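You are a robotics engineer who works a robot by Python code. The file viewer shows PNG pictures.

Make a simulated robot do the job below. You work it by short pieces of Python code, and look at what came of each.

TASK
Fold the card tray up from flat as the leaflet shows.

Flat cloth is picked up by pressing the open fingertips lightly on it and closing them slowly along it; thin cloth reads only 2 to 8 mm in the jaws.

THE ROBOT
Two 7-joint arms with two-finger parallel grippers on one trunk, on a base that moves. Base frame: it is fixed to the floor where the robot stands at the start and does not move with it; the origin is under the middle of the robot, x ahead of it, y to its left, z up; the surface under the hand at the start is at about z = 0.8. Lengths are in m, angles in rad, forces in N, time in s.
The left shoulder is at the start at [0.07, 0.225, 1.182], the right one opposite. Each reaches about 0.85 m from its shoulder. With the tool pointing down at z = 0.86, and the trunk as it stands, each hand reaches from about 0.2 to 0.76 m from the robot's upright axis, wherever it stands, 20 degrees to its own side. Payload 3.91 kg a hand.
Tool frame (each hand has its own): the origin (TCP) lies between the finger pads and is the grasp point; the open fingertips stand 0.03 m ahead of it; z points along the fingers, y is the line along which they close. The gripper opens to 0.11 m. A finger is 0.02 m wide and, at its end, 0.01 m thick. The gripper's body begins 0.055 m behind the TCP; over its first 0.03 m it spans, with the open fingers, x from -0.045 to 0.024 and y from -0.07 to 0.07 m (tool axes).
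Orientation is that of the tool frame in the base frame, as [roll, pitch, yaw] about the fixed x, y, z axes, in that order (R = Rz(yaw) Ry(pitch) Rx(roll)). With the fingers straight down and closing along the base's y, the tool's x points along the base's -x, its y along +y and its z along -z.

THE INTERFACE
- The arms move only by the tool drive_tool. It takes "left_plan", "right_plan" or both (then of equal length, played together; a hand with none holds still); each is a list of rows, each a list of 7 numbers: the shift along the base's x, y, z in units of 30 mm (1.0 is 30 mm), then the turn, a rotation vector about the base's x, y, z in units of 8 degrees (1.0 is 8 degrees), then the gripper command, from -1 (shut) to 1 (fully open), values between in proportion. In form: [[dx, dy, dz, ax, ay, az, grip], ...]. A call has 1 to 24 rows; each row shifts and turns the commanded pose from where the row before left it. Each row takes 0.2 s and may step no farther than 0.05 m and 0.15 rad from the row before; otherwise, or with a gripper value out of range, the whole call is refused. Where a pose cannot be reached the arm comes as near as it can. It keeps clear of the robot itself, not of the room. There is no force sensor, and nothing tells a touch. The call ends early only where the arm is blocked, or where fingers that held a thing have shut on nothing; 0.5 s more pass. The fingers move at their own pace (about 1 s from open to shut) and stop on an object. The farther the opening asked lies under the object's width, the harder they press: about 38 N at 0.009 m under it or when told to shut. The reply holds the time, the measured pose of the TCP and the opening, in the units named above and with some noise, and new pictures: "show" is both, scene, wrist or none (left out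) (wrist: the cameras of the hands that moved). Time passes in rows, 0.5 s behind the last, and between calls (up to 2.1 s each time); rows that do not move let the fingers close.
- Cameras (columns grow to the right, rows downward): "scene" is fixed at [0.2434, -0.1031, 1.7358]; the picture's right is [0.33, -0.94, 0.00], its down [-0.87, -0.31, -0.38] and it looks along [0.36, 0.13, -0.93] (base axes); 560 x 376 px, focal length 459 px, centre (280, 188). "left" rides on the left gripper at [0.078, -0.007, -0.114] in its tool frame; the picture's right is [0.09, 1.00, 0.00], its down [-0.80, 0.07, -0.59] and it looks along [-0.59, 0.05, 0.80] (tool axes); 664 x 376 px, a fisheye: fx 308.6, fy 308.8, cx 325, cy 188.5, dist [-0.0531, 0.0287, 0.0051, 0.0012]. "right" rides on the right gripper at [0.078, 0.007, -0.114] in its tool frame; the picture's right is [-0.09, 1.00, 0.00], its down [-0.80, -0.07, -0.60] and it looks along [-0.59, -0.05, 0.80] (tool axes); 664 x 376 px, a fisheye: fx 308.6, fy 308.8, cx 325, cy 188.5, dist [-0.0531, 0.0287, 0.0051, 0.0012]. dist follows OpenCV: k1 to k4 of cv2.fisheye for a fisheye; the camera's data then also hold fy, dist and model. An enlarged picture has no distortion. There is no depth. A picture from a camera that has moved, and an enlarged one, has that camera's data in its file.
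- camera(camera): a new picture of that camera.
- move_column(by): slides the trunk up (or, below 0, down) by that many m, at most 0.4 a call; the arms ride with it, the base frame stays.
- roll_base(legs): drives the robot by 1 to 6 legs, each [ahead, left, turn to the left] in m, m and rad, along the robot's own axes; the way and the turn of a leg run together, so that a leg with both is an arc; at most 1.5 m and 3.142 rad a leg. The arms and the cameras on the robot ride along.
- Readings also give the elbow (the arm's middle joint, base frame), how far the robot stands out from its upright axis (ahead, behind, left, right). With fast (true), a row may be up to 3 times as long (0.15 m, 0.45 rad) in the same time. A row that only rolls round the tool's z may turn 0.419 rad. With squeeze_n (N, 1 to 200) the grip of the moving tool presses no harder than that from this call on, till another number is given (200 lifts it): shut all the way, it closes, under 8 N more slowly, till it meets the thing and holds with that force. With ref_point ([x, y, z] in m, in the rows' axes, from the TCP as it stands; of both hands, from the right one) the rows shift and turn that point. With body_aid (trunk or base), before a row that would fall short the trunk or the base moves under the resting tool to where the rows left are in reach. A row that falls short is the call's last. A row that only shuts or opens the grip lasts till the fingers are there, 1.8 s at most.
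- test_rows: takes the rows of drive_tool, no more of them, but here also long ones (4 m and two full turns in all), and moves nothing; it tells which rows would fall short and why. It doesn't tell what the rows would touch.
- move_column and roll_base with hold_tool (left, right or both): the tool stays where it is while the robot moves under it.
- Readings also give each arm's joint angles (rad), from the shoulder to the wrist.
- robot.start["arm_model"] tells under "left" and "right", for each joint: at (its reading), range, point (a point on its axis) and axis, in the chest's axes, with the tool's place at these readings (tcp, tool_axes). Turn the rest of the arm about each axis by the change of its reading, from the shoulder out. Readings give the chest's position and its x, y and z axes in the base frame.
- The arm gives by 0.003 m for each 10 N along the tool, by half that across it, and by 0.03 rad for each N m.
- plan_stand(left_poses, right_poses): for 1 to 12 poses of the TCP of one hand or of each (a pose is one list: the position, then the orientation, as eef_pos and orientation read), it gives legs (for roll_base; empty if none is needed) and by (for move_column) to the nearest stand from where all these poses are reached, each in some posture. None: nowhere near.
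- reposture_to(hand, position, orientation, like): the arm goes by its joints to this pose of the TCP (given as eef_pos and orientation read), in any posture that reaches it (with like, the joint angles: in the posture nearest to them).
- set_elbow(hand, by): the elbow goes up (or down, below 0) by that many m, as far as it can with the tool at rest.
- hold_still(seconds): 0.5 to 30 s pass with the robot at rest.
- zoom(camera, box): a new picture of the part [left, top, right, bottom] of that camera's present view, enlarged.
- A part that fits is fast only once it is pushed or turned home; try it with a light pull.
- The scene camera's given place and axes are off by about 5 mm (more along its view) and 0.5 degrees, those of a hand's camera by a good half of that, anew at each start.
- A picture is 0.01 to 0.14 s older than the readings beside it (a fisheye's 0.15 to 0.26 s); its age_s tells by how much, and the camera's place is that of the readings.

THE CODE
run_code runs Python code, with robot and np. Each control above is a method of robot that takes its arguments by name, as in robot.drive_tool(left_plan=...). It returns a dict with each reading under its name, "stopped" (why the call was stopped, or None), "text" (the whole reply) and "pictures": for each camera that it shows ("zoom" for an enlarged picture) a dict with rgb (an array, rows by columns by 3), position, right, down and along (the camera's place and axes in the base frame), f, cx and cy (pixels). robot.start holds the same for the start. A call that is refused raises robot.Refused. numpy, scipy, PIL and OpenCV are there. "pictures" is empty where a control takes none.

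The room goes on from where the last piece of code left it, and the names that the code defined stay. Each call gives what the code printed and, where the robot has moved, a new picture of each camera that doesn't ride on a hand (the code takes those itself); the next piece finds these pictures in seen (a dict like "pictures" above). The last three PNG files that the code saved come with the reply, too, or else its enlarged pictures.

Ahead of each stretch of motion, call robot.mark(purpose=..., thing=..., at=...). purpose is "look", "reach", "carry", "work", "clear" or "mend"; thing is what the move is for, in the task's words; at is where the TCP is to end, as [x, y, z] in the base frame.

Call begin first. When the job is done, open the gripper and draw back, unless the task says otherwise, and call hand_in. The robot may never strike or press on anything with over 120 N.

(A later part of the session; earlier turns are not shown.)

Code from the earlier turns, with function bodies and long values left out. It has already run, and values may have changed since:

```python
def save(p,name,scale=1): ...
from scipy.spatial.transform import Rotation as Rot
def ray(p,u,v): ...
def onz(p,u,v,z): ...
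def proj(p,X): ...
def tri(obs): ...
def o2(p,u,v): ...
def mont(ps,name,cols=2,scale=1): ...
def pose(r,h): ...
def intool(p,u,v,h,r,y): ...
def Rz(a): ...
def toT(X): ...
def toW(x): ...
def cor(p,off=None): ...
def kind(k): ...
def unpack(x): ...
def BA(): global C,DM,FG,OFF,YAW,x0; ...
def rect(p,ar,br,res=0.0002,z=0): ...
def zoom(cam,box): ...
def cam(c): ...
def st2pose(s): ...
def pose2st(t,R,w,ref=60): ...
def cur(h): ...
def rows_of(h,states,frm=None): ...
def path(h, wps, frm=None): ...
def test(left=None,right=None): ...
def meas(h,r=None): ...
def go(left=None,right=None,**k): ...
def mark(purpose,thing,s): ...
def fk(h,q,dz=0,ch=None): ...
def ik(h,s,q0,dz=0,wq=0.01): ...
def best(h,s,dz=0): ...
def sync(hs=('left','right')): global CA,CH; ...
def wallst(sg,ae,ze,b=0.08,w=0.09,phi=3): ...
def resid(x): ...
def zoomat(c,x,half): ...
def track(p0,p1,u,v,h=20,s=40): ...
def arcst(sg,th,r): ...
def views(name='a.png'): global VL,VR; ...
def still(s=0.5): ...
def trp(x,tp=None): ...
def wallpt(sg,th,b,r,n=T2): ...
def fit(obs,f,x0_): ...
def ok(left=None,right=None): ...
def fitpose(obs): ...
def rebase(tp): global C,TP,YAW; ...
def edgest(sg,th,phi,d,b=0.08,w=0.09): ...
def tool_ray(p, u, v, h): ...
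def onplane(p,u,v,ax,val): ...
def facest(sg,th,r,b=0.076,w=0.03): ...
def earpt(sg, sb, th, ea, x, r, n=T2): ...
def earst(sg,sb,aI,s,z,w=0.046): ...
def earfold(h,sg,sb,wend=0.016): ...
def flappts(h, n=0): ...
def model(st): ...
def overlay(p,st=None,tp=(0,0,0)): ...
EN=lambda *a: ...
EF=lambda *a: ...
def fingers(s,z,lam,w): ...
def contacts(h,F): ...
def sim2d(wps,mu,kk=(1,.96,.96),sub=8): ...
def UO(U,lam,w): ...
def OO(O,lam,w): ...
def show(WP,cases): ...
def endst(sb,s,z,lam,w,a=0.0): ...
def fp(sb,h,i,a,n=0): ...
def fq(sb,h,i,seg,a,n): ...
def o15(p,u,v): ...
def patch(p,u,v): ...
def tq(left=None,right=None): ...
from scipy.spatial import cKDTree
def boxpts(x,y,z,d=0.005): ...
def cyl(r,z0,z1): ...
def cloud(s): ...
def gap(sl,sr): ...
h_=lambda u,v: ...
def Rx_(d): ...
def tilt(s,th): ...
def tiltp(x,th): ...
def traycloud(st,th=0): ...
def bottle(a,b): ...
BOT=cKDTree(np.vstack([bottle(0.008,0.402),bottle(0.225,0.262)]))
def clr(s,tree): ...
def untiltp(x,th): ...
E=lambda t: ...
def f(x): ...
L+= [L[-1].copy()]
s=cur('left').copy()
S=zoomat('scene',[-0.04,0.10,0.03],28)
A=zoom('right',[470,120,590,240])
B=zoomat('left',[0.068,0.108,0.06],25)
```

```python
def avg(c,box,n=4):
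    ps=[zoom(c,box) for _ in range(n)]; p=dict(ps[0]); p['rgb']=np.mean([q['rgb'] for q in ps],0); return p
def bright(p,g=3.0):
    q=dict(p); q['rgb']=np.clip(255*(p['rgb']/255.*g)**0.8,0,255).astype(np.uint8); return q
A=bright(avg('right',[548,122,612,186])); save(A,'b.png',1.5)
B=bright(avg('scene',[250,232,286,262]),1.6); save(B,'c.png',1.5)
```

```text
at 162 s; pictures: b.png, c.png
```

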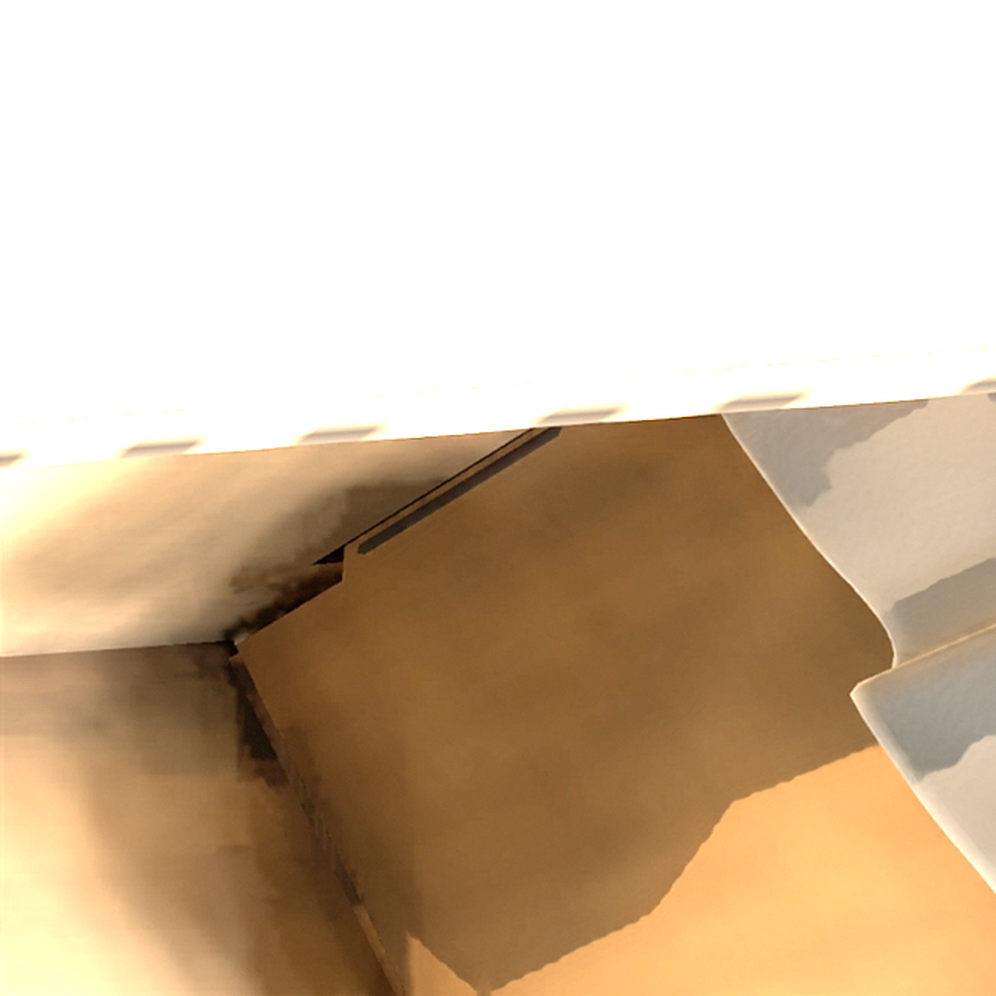

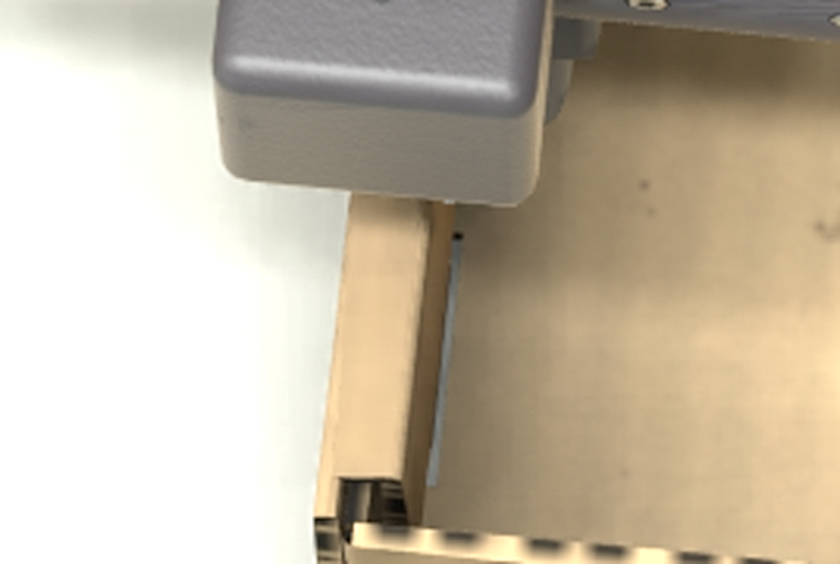

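```python
for ll in(0,12,20,28):
    sl=[0,0.1095,0.0085,180,ll,0,0.009]
    print(ll,[(lr,gap(sl,[-0.048,0.105,0.064,0,lr,-10,0])[0]) for lr in(-8,-12,-16,-20,-28,-35)], tq(left=[sl]))
for lr in(-8,-16,-24): print(lr,tq(right=[[0,-0.108,0.09,0,-25,0,0.02],[-0.048,0.105,0.05,0,lr,-10,0]]))
```

```text
0 [(-8, 0.001), (-12, 0.001), (-16, 0.0), (-20, 0.0), (-28, 0.001), (-35, 0.005)] every row is in reach
12 [(-8, 0.0), (-12, 0.003), (-16, 0.008), (-20, 0.014), (-28, 0.021), (-35, 0.024)] every row is in reach
20 [(-8, 0.013), (-12, 0.019), (-16, 0.025), (-20, 0.03), (-28, 0.034), (-35, 0.036)] every row is in reach
28 [(-8, 0.029), (-12, 0.035), (-16, 0.041), (-20, 0.043), (-28, 0.046), (-35, 0.047)] every row is in reach
-8 right hand would fall short: row 2 (row 2: the arm would meet the other arm; short by 0.041 m and 0.07 rad; the last pose is in reach with the trunk m
-16 every row is in reach
-24 every row is in reach
at 162 s; pictures: scene
```

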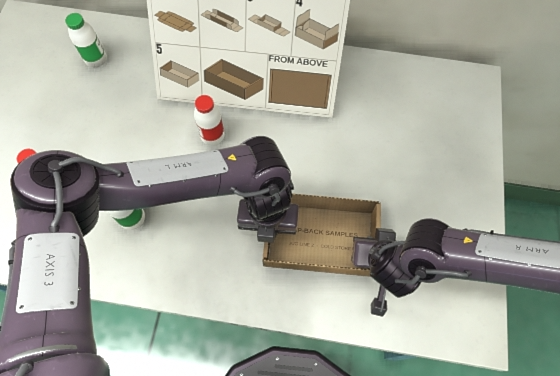

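```python
SL=[0,0.1095,0.0085,180,20,0,0.009]
L=path('left',[(5,SL)])
for l in L: l[6]=0.009
s=np.array(SL,float); s[6]=0.0055; L.append(s)
r0=cur('right').copy(); r1=r0.copy(); r1[6]=0.024; r1[1]-=0.0005
R_=[r0]*3+[r1]*2+path('right',[(3,[-0.022,-0.1085,0.078,0,-26,0,0.024]),(3,[-0.036,-0.02,0.098,0,-21,-5,0.006]),(4,[-0.047,0.098,0.084,0,-16,-10,0]),(2,[-0.047,0.106,0.075,0,-16,-10,0])],frm=r1)
R_.append(R_[-1])
st=dict(wN=88,wF=88,eNL=90,eFL=90,eNR=90,eFR=90,L=[90,80,100],R=[90,90,90]); TT=cKDTree(traycloud(st))
for i,r_ in enumerate(R_): print(np.round(r_,3),gap(L[min(i,len(L)-1)],r_),clr(r_,TT))
print(clr(L[-1],BOT))
okk=ok(L,R_)
```

```text
[ -0.     -0.108   0.017   0.    -28.     -0.      0.006] (0.098, 'body', 'body') (0.0, 'fingers')
[ -0.     -0.108   0.017   0.    -28.     -0.      0.006] (0.098, 'body', 'body') (0.0, 'fingers')
[ -0.     -0.108   0.017   0.    -28.     -0.      0.006] (0.098, 'body', 'body') (0.0, 'fingers')
[ -0.     -0.109   0.017   0.    -28.     -0.      0.024] (0.098, 'body', 'body') (0.007, 'fingers')
[ -0.     -0.109   0.017   0.    -28.     -0.      0.024] (0.098, 'body', 'body') (0.007, 'fingers')
[ -0.004  -0.109   0.031   0.    -27.693  -0.      0.024] (0.098, 'body', 'body') (0.007, 'fingers')
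[ -0.014  -0.109   0.058   0.    -26.942  -0.      0.024] (0.099, 'body', 'body') (0.007, 'fingers')
[ -0.022  -0.108   0.078   0.    -26.      0.      0.024] (0.101, 'body', 'body') (0.014, 'fingers')
[ -0.027  -0.092   0.088   0.    -24.6    -0.977   0.02 ] (0.09, 'body', 'body') (0.021, 'fingers')
[ -0.032  -0.056   0.095   0.    -22.724  -3.064   0.012] (0.066, 'body', 'body') (0.042, 'fingers')
[ -0.036  -0.02    0.098   0.    -21.     -5.      0.006] (0.05, 'body', 'body') (0.041, 'fingers')
[ -0.04    0.014   0.097   0.    -19.41   -6.59    0.004] (0.03, 'body', 'fingers') (0.038, 'fingers')
[ -0.043   0.051   0.093   0.    -17.781  -8.219   0.002] (0.019, 'body', 'fingers') (0.033, 'fingers')
[ -0.046   0.081   0.088   0.    -16.512  -9.488   0.   ] (0.022, 'body', 'fingers') (0.028, 'fingers')
[ -0.047   0.098   0.084   0.    -16.    -10.      0.   ] (0.024, 'body', 'fingers') (0.019, 'fingers')
[ -0.047   0.104   0.079   0.    -16.    -10.      0.   ] (0.025, 'body', 'fingers') (0.013, 'fingers')
[ -0.047   0.106   0.075   0.    -16.    -10.      0.   ] (0.026, 'body', 'fingers') (0.009, 'fingers')
[ -0.047   0.106   0.075   0.    -16.    -10.      0.   ] (0.026, 'body', 'fingers') (0.009, 'fingers')
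(0.119, 'cam')
every row is in reach
at 162 s; pictures: scene
```

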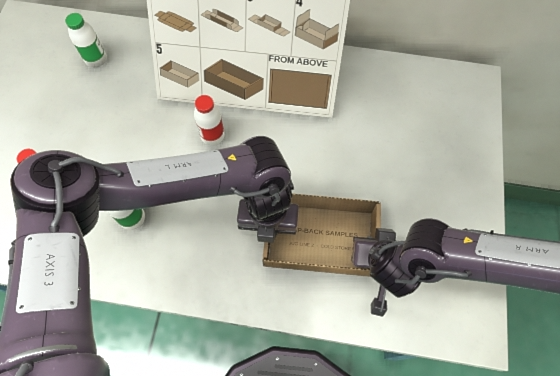

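```python
R_=[r0]*3+[r1]*3+path('right',[(3,[-0.022,-0.1085,0.078,0,-26,0,0.024]),(3,[-0.042,-0.02,0.096,0,-21,-5,0.006]),(4,[-0.047,0.098,0.084,0,-16,-10,0]),(2,[-0.047,0.106,0.075,0,-16,-10,0])],frm=r1)
R_.append(R_[-1]); print(min(gap(L[-1],r_) for r_ in R_))
if ok(L,R_):
    mark('reach','top of the left inner wall',R_[-1]); r=go(L,R_)
    views(); A=zoomat('right',[-0.06,0.108,0.064],40); B=zoomat('left',[0.066,0.109,0.062],28); mont([A,B],'b.png')
    S=zoomat('scene',[0.0,0.0,0.03],90); save(S,'c.png',2)
```

```text
(0.021, 'body', 'fingers')
every row is in reach
t 167.6 chest [0.0975, -0.1878, 1.3029]
left cmd [ -0.       0.1095   0.0085 180.      20.       0.       0.0055] 
   meas-cmd [-0.     -0.      0.0013  0.1461  0.2824  0.1391  0.0034] q [1.361, 0.202, -1.991, 1.098, -1.279, 0.3, -0.656]
right cmd [ -0.047   0.106   0.075   0.    -16.    -10.      0.   ] 
   meas-cmd [ 0.      0.0011 -0.0017  0.0496  0.1115 -0.0399  0.    ] q [1.164, 0.155, -1.641, 1.696, -1.255, -0.679, 2.979]
at 168 s; pictures: scene, a.png, b.png, c.png
```

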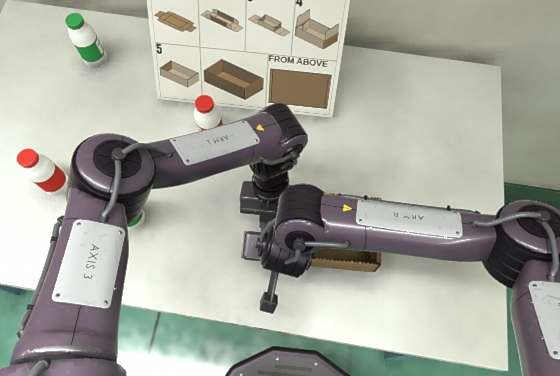

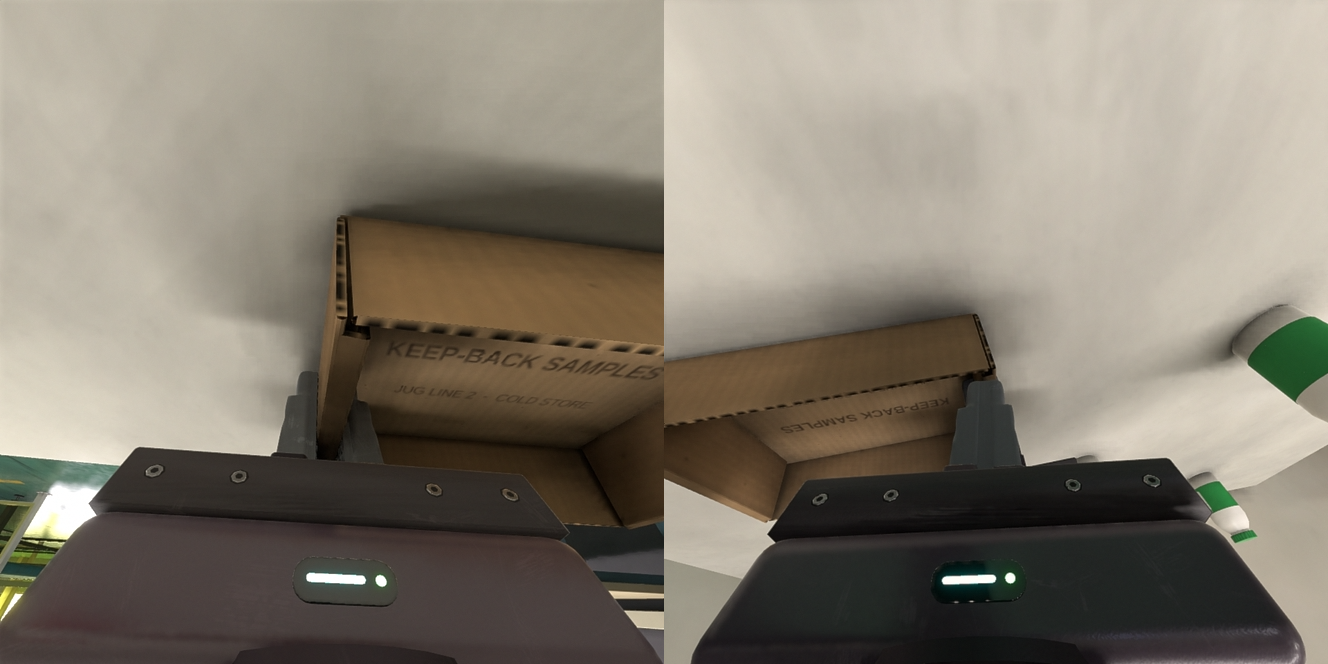

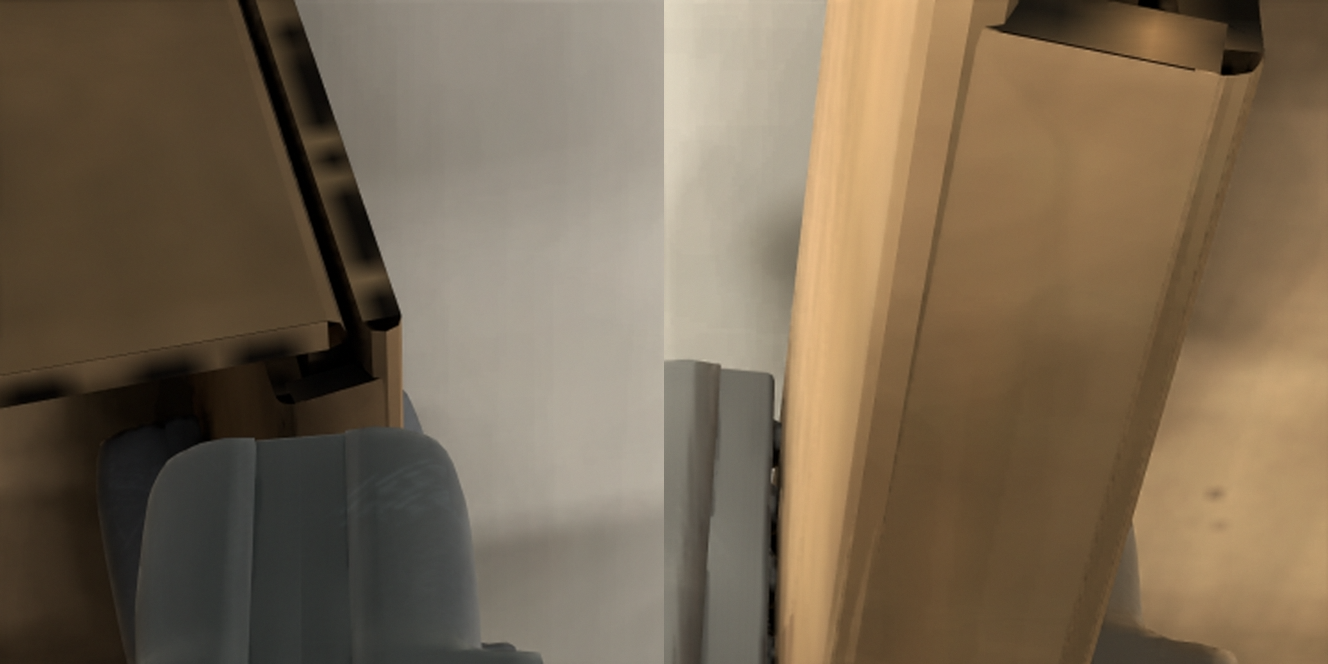

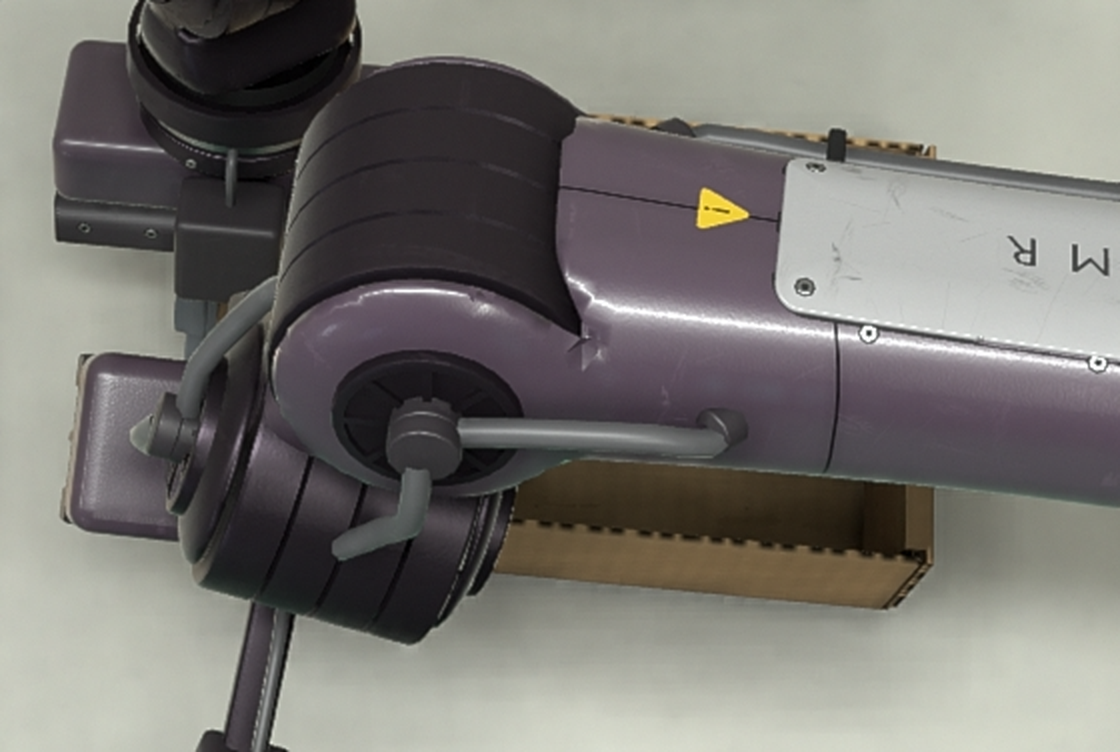

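```python
pts=[([-.0722,.1095,.0612],A,327,322),([-.070,.1135,.0622],A,401,316),([-.0704,.1095,-.0015],VR,972-664,314),([-.0722,.1095,.0612],VR,988-664,369),([.0722,.1095,.0612],VL,353,317),([.0704,.1095,-.0015],VL,348,217),
([-.0722,-.1095,.0612],S,*h_(920,563)),([-.0704,-.1095,-.0015],S,*h_(886,608)),([.0722,-.1095,.0612],S,*h_(922,146)),([.0695,-.1095,.0612],VL,627,527),([.0695,-.1095,.0612],VR,768-664,521)]
pts[9]=([-.0695,-.1095,.0612],VL,627,527)
def f6(x,X): return np.array(X)@Rot.from_rotvec(np.radians(x[3:])).as_matrix().T+x[:3]
x,e=fit([p[1:] for p in pts],lambda x:f6(x,[p[0] for p in pts]),np.zeros(6)); print(x,e)
print(f6(x,[[-.066,.105,.064],[.066,.105,.064],[-.07,.113,-.0027],[.07,.113,-.0027],[-.07,-.113,-.0027],[.07,-.113,-.0027]]))
print('strip corner from right cam',onplane(A,290,403,2,0.0645),onplane(A,401,318,2,0.0622))
```

```text
[ 0.009  -0.0015  0.002  -0.5396  0.9411  0.2025] [  4.5 -15.1  -5.6  15.8  -1.7  -0.8   0.2  -2.7  -1.2  -1.4   0.    1.4  -1.5   2.8  -3.    1.   -1.4  -4.1  -2.    2.3   1.9   3.1]
[[-0.0564  0.1039  0.0661]
 [ 0.0756  0.1044  0.0639]
 [-0.0615  0.1113 -0.0006]
 [ 0.0785  0.1118 -0.0029]
 [-0.0607 -0.1147  0.0015]
 [ 0.0793 -0.1142 -0.0008]]
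strip corner from right cam [-0.0561  0.105   0.0645] [-0.0598  0.1132  0.0622]
at 168 s; pictures: none, as the robot has not moved
```

```python
R_=path('right',[(2,[-0.040,0.1055,0.070,0,-16,-10,0]),(4,[-0.038,0.1065,0.052,0,-16,-10,0])]); R_.append(R_[-1])
print(gap(cur('left'),[-0.039,0.106,0.064,0,-16,-10,0]))
if ok(right=R_):
    mark('work','left inner wall: press its top down',R_[-1]); r=go(right=R_)
    views(); A=zoomat('right',[-0.05,0.105,0.060],40); B=zoomat('left',[0.075,0.108,0.062],28); mont([bright(A,1.5),B],'b.png')
```

```text
(0.017, 'body', 'body')
every row is in reach
t 169.0 chest [0.0948, -0.1904, 1.3015]
left cmd [ -0.       0.1095   0.0085 180.      20.       0.       0.0055] 
   meas-cmd [ 0.0007  0.     -0.0004 -0.1981 -0.2328  0.0193  0.0036] q [1.358, 0.202, -1.995, 1.087, -1.269, 0.297, -0.665]
right cmd [ -0.038    0.1065   0.052    0.     -16.     -10.       0.    ] 
   meas-cmd [-0.0008 -0.0019  0.0129  0.2339  0.0804 -0.5358  0.    ] q [1.15, 0.161, -1.644, 1.656, -1.203, -0.674, 2.911]
at 169 s; pictures: scene, a.png, b.png
```

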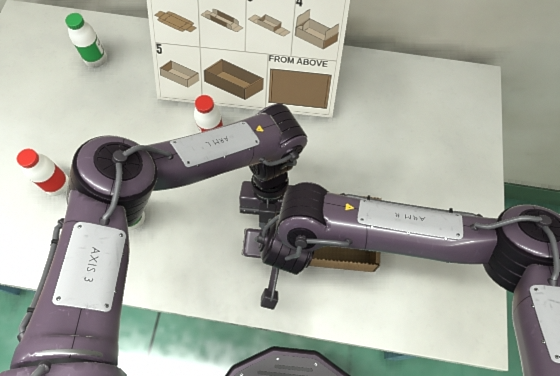

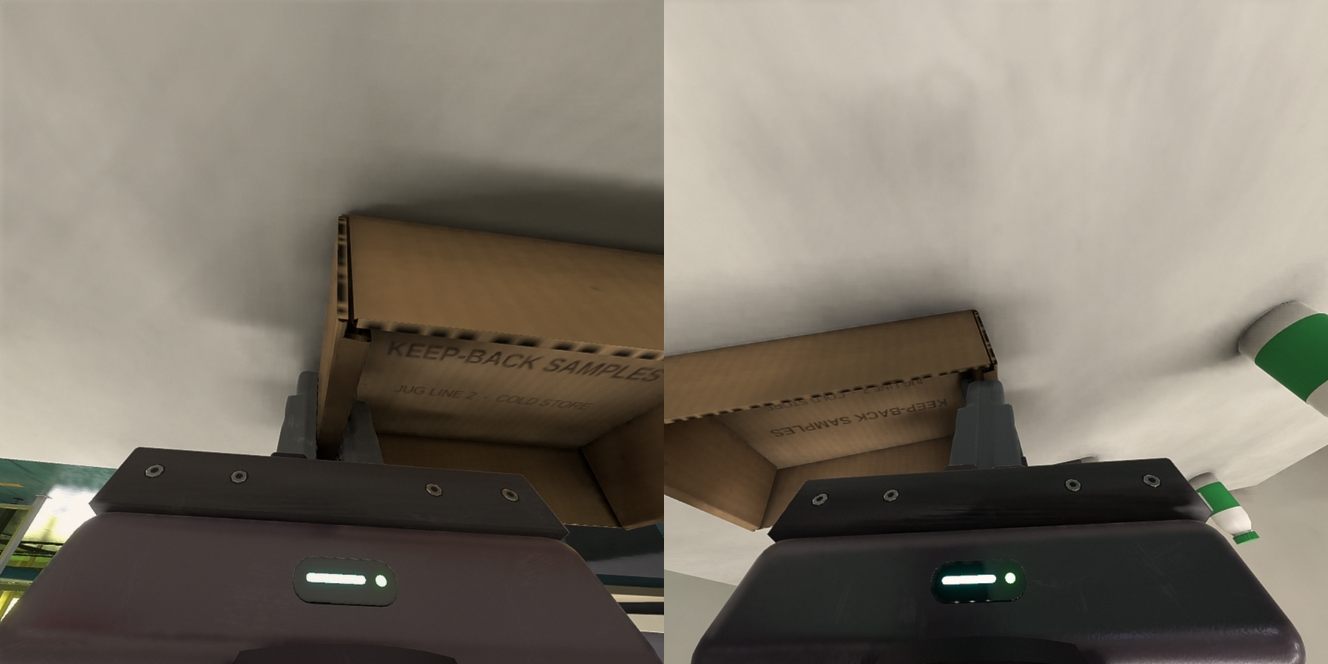

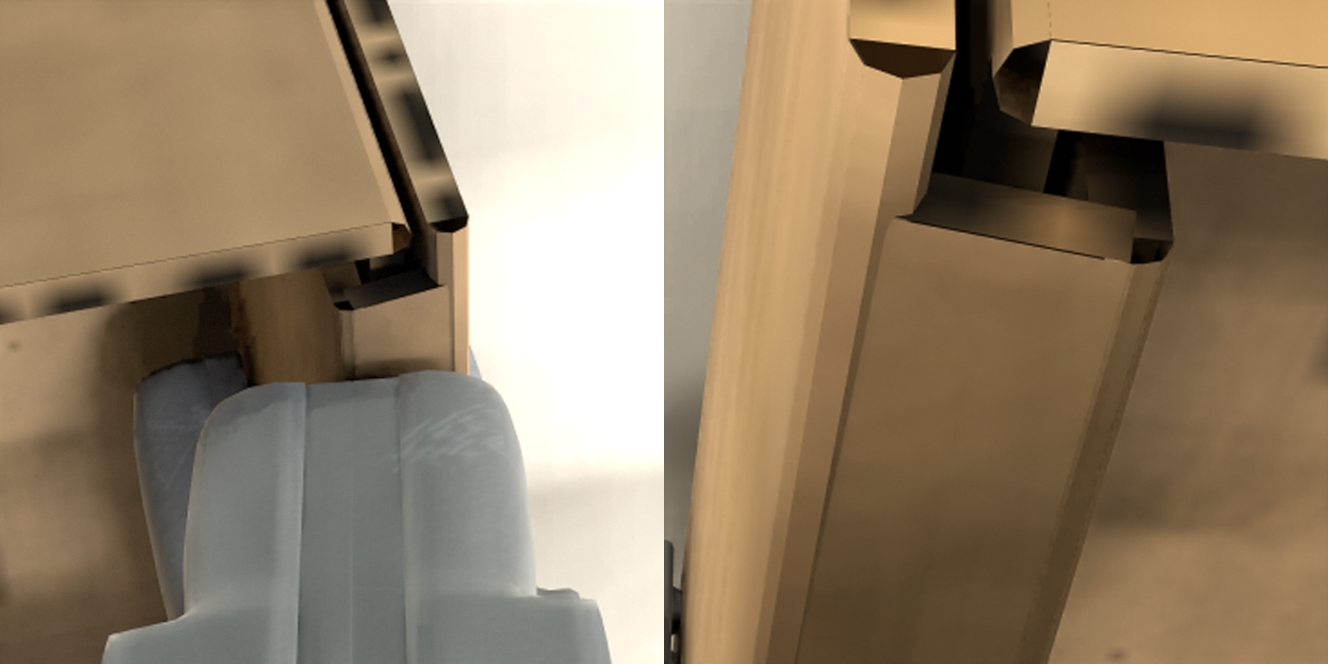

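```python
s=cur('left').copy(); s[6]=0.009
R_=path('right',[(2,[-0.038,0.1065,0.049,0,-16,-10,0])])
mark('work','left inner wall: tabs into slots',R_[-1]); r=go([s]*4,R_)
views(); A=zoomat('right',[-0.05,0.105,0.060],40); B=zoomat('left',[0.075,0.108,0.062],28); mont([bright(A,1.5),B],'b.png')
```

```text
t 171.3 chest [0.093, -0.1903, 1.3038]
left cmd [ -0.       0.1095   0.0085 180.      20.       0.       0.009 ] 
   meas-cmd [-0.0024 -0.0008  0.0006 -0.0833 -0.0037  0.0584  0.0008] q [1.356, 0.199, -1.995, 1.082, -1.274, 0.304, -0.67]
right cmd [ -0.038    0.1065   0.049    0.     -16.     -10.       0.    ] 
   meas-cmd [-0.0021  0.0005  0.014   0.1193  0.0594 -0.5039  0.    ] q [1.108, 0.164, -1.604, 1.641, -1.215, -0.703, 2.876]
at 171 s; pictures: scene, a.png, b.png
```

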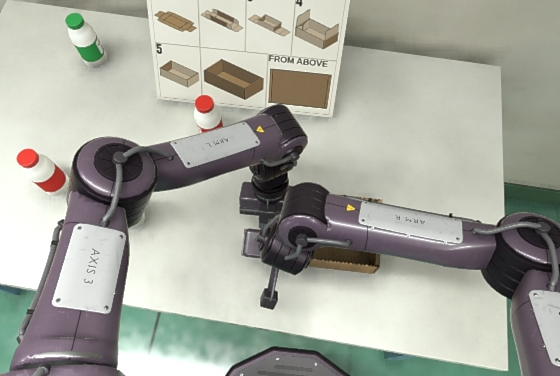

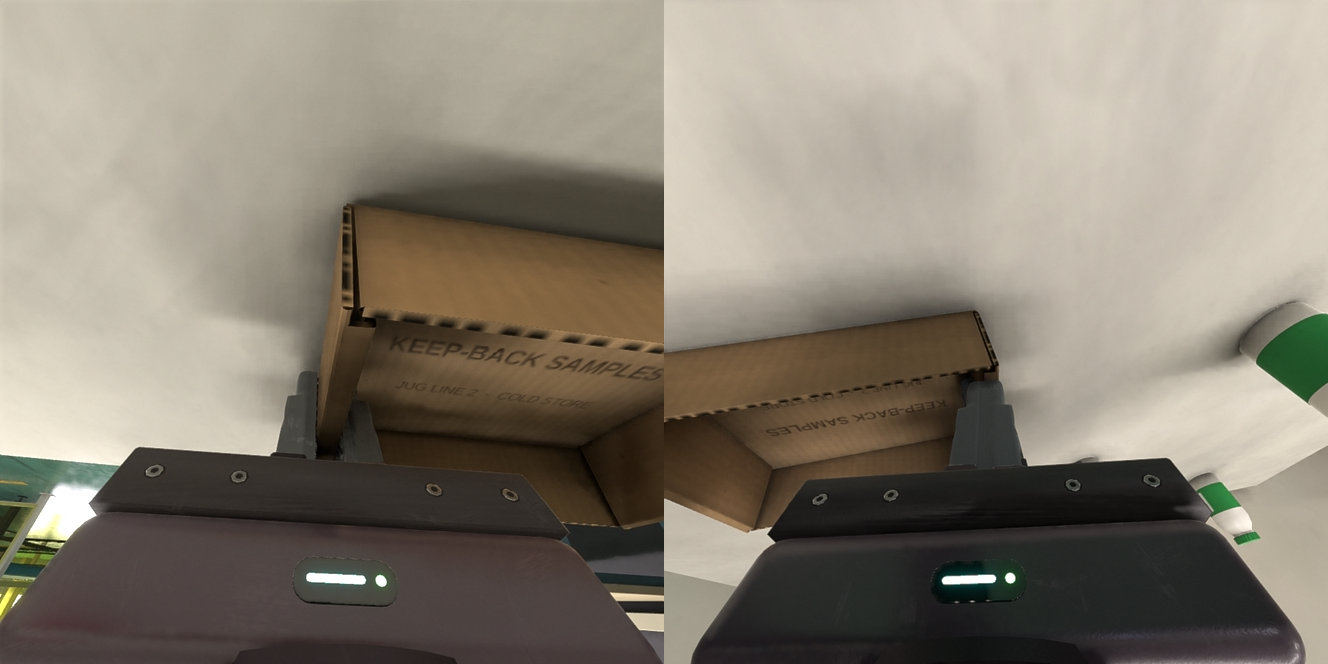

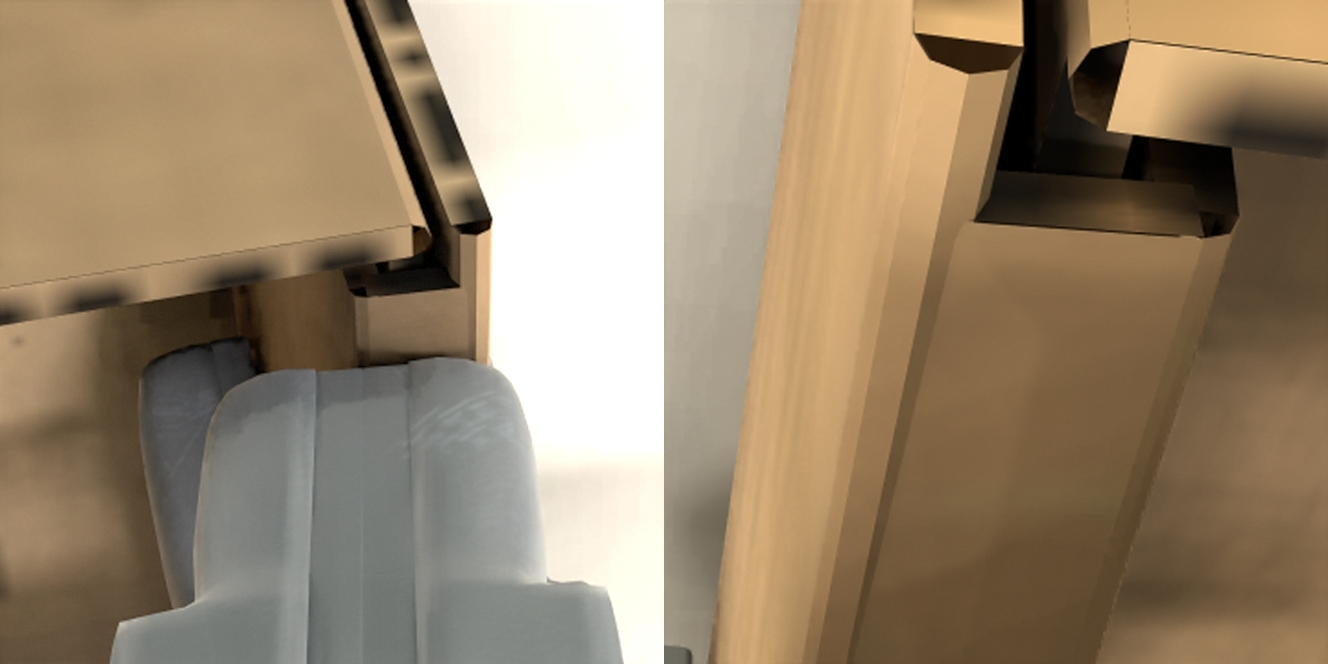

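```python
s=cur('left').copy(); s[6]=0.026
r0=cur('right').copy()
R_=[r0]*3+path('right',[(2,[-0.041,0.1055,0.074,0,-16,-10,0]),(4,[-0.055,0.02,0.11,0,-14,-6,0.02])]); R_.append(R_[-1])
print([gap(s,r_)[0] for r_ in R_[3:]])
if ok([s],R_):
    mark('clear','card tray',R_[-1]); r=go([s],R_)
    views(); A=zoomat('right',[0.01,0.105,0.01],70); B=zoomat('left',[0.075,0.108,0.062],28); mont([bright(A,1.8),B],'b.png')
```

```text
[0.015, 0.02, 0.021, 0.024, 0.031, 0.036, 0.036]
right hand would fall short: row 9 (row 9: joint 5, 7 at its end (1 is at the shoulder); short by 0.007 m and 0.017 rad; another posture of the arm reaches the last pose; with body_aid the robot looks for a place from which the rows are in reach)
at 171 s; pictures: scene
```

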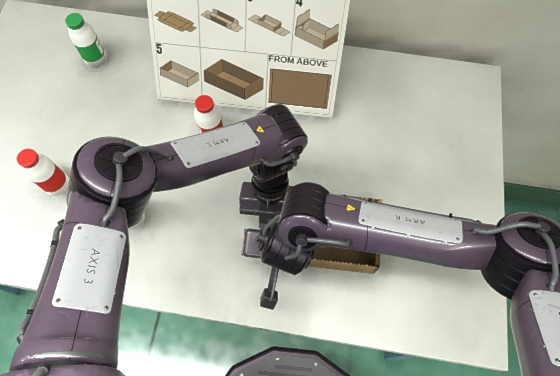

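```python
for ps in(-25,-12,12,25):
  for lb in(-10,):
    R_=[r0]*3+path('right',[(2,[-0.041,0.1055,0.074,0,-16,-10,0]),(4,[-0.06,0.02,0.11,ps,-14,lb,0.02])])
    print(ps,lb,min(gap(s,r_)[0] for r_ in R_[4:]),tq([s],R_+[[-0.08,-0.2,0.18,ps*2,-5,-10,0.08]]))
```

```text
-25 -10 0.02 right hand would fall short: row 7, 8, 9, 10 (row 7: joint 5, 7 at its end (1 is at the shoulder); short by 0.015 m and 0.07 rad; another posture of t
-12 -10 0.02 right hand would fall short: row 8, 9, 10 (row 8: joint 5, 7 at its end (1 is at the shoulder); short by 0.027 m and 0.07 rad; another posture of the 
12 -10 0.02 every row is in reach
25 -10 0.02 every row is in reach
at 171 s; pictures: scene
```

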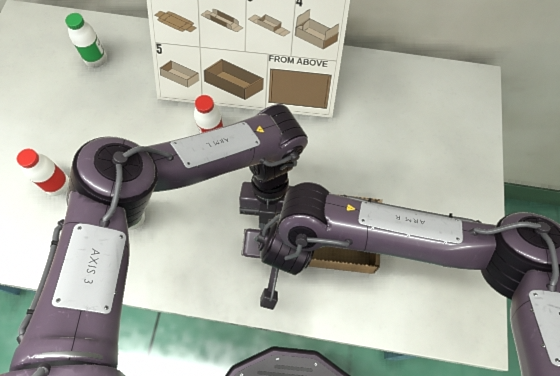

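```python
R_=[r0]*3+path('right',[(2,[-0.041,0.1055,0.074,0,-16,-10,0]),(3,[-0.052,0.03,0.10,8,-15,-10,0.015]),(3,[-0.045,-0.055,0.125,20,-9,-10,0.04])]); R_.append(R_[-1])
print([gap(s,r_)[0] for r_ in R_[3:]])
if ok([s],R_) and min(gap(s,r_)[0] for r_ in R_[4:])>=0.018:
    mark('clear','card tray',R_[-1]); r=go([s],R_)
    views(); A=zoomat('right',[0.01,0.105,0.01],55); B=zoomat('left',[0.075,0.108,0.062],28); mont([bright(A,1.5),B],'b.png')
```

```text
[0.015, 0.02, 0.022, 0.024, 0.03, 0.046, 0.072, 0.084, 0.084]
every row is in reach
t 174.1 chest [0.0971, -0.1889, 1.3037]
left cmd [ -0.       0.1095   0.0085 180.      20.       0.       0.026 ] 
   meas-cmd [-0.0003 -0.0014  0.0029 -0.1971  0.1665 -0.5961  0.0001] q [1.361, 0.195, -1.993, 1.094, -1.283, 0.297, -0.656]
right cmd [ -0.045  -0.055   0.125  20.     -9.    -10.      0.04 ] 
   meas-cmd [-0.0002 -0.0014  0.0007 -0.1433 -0.0186 -0.0175  0.0002] q [1.293, 0.716, -1.569, 2.072, -1.29, -0.382, 2.496]
at 174 s; pictures: scene, a.png, b.png
```

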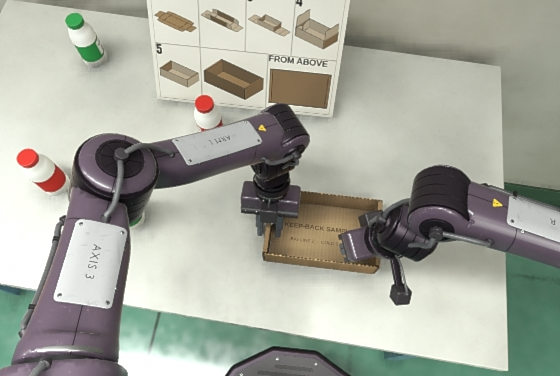

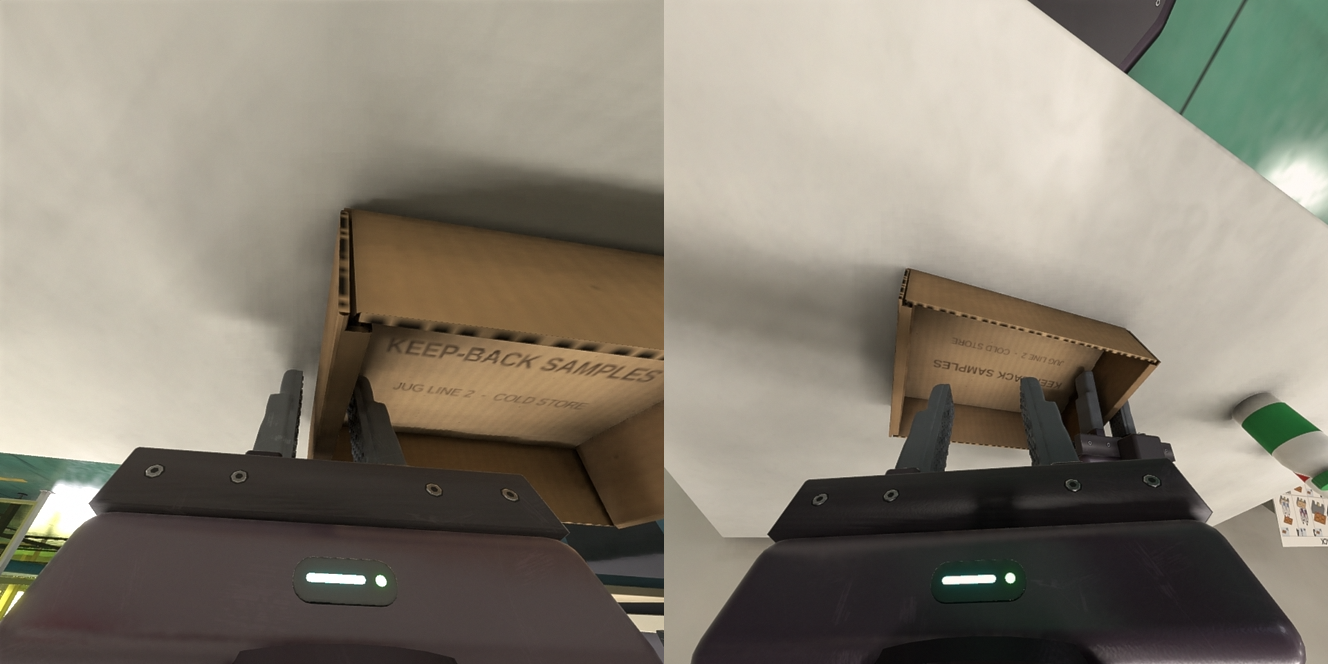

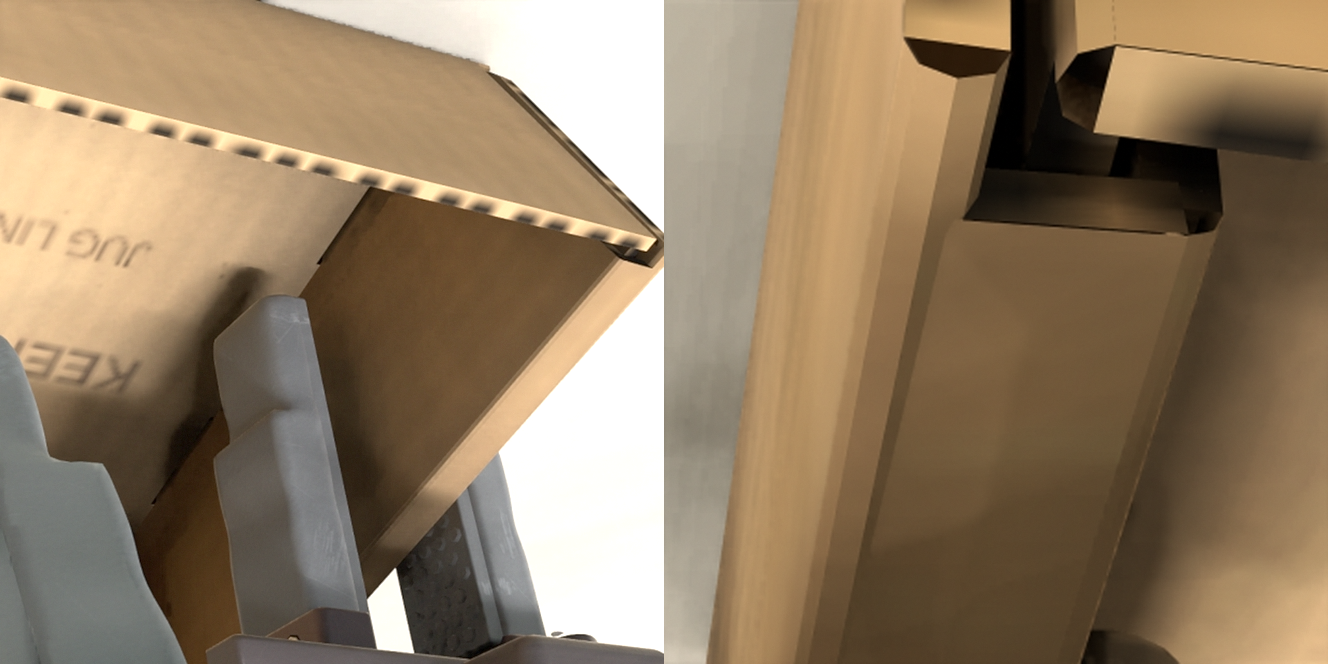

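```python
def avgat(c,x,half,n=3):
    ps=[zoomat(c,x,half) for _ in range(n)]; p=dict(ps[0]); p['rgb']=np.mean([q['rgb'] for q in ps],0); return p
A=bright(avgat('right',[-0.022,0.104,0.0],18),2.2); B=bright(avgat('right',[0.05,0.104,0.0],18),2.6); mont([A,B],'b.png')
A=bright(avgat('left',[-0.02,-0.106,0.0],25),2.2); B=zoomat('right',[-0.03,-0.11,0.04],45); mont([A,B],'a.png')
S=zoom('scene',[148,45,345,115]); save(S,'c.png',2)
```

```text
at 174 s; pictures: b.png, a.png, c.png
```

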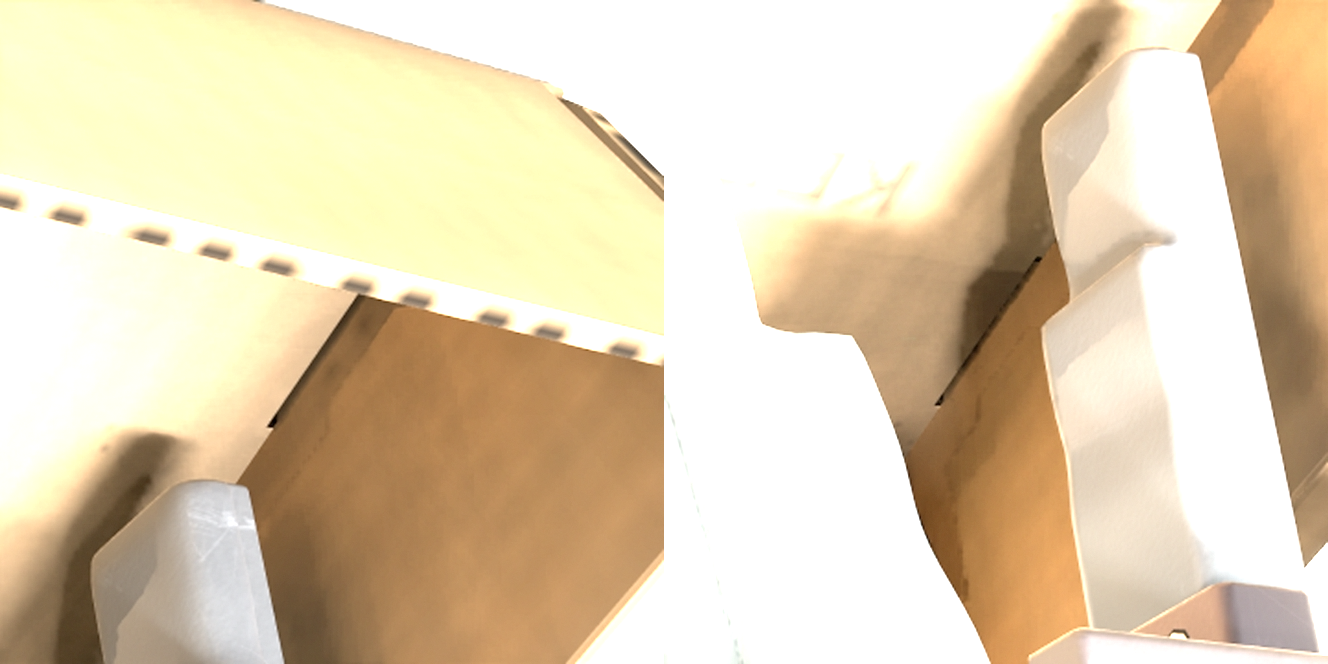

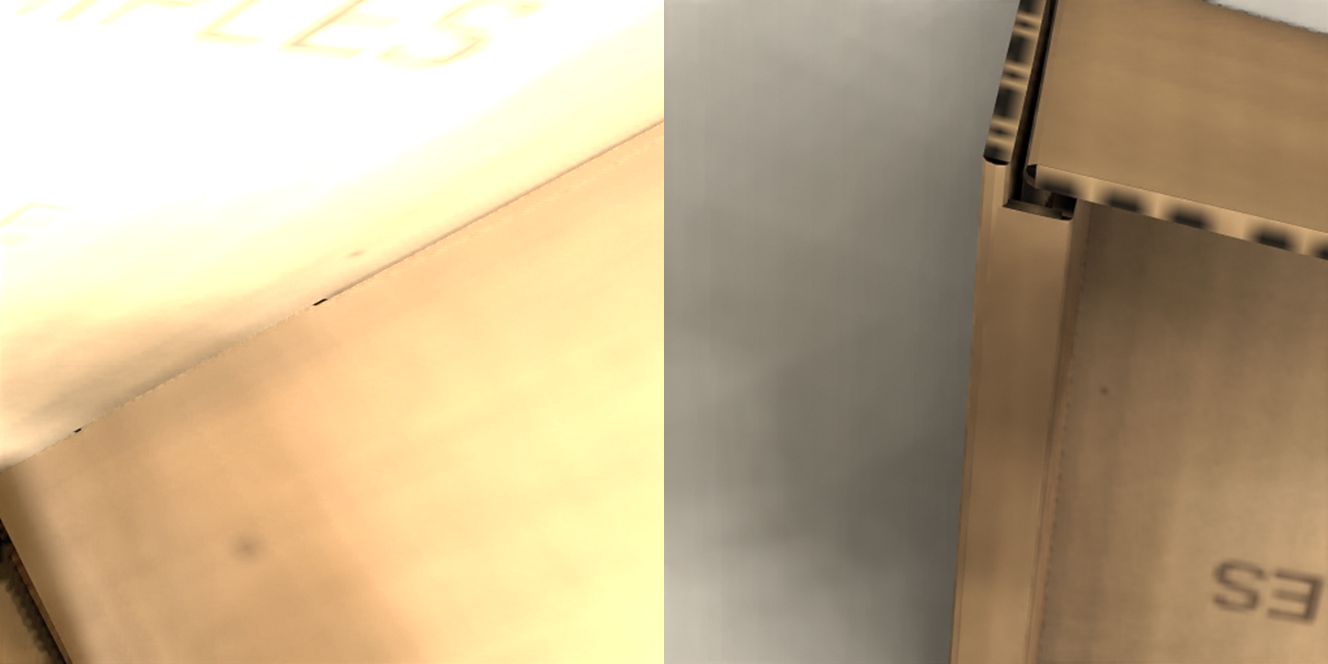

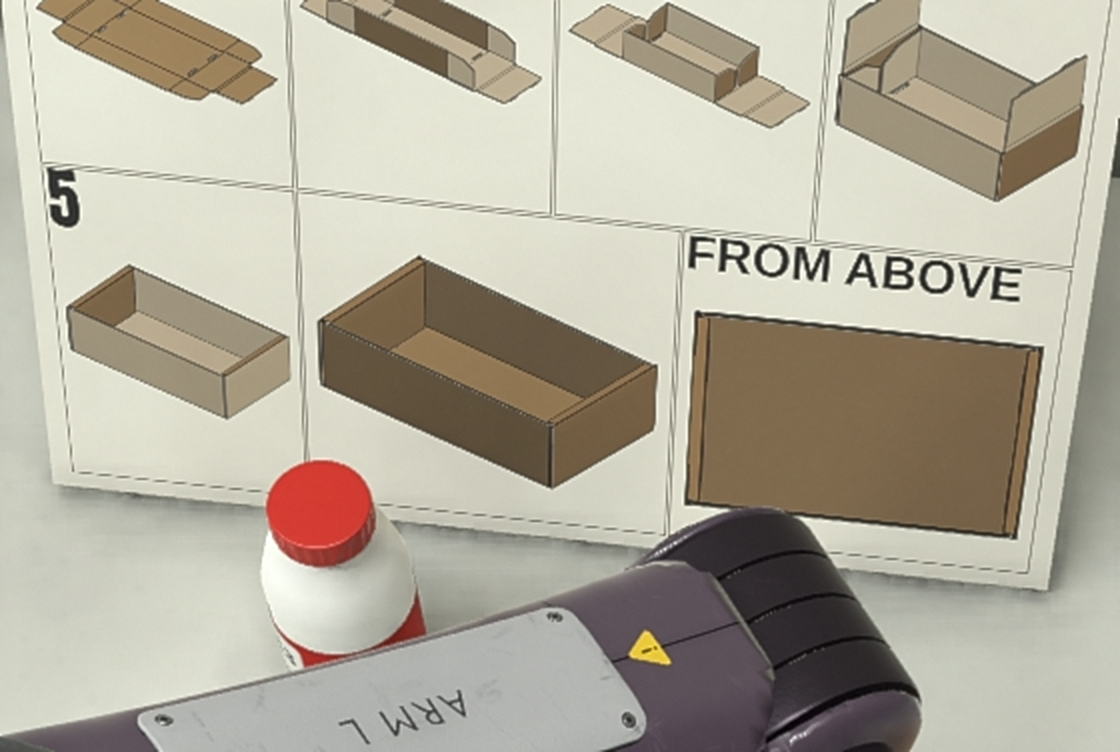

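```python
L=path('left',[(4,[0.018,0.1095,0.085,180,18,0,0.03]),(5,[0.0,0.20,0.20,180,4,0,0.11])])
R_=path('right',[(9,[-0.06,-0.24,0.20,40,-3,-3,0.11])])
L.append(L[-1])
print(min(clr(l,BOT) for l in L),min(gap(l,r_) for l,r_ in zip(L,R_)))
if ok(L,R_):
    mark('clear','card tray',L[-1]); r=go(L,R_)
    views(); S=zoomat('scene',[0.01,0.0,0.03],80); save(S,'c.png',2)
```

```text
(0.119, 'cam') (0.09, 'body', 'fingers')
every row is in reach
t 177.2 chest [0.0962, -0.1881, 1.3019]
left cmd [  0.     0.2    0.2  180.     4.    -0.     0.11] 
   meas-cmd [-0.0002 -0.0014 -0.0006  0.0034  0.2399 -0.3196  0.0001] q [1.946, 0.696, -2.061, 1.88, -1.29, 0.262, -0.429]
right cmd [-0.06 -0.24  0.2  40.   -3.   -3.    0.11] 
   meas-cmd [ 0.0017 -0.0004 -0.0024 -0.176   0.0366  0.1123 -0.0001] q [1.892, 1.189, -1.957, 2.204, -1.358, 0.024, 1.869]
at 177 s; pictures: scene, a.png, c.png
```

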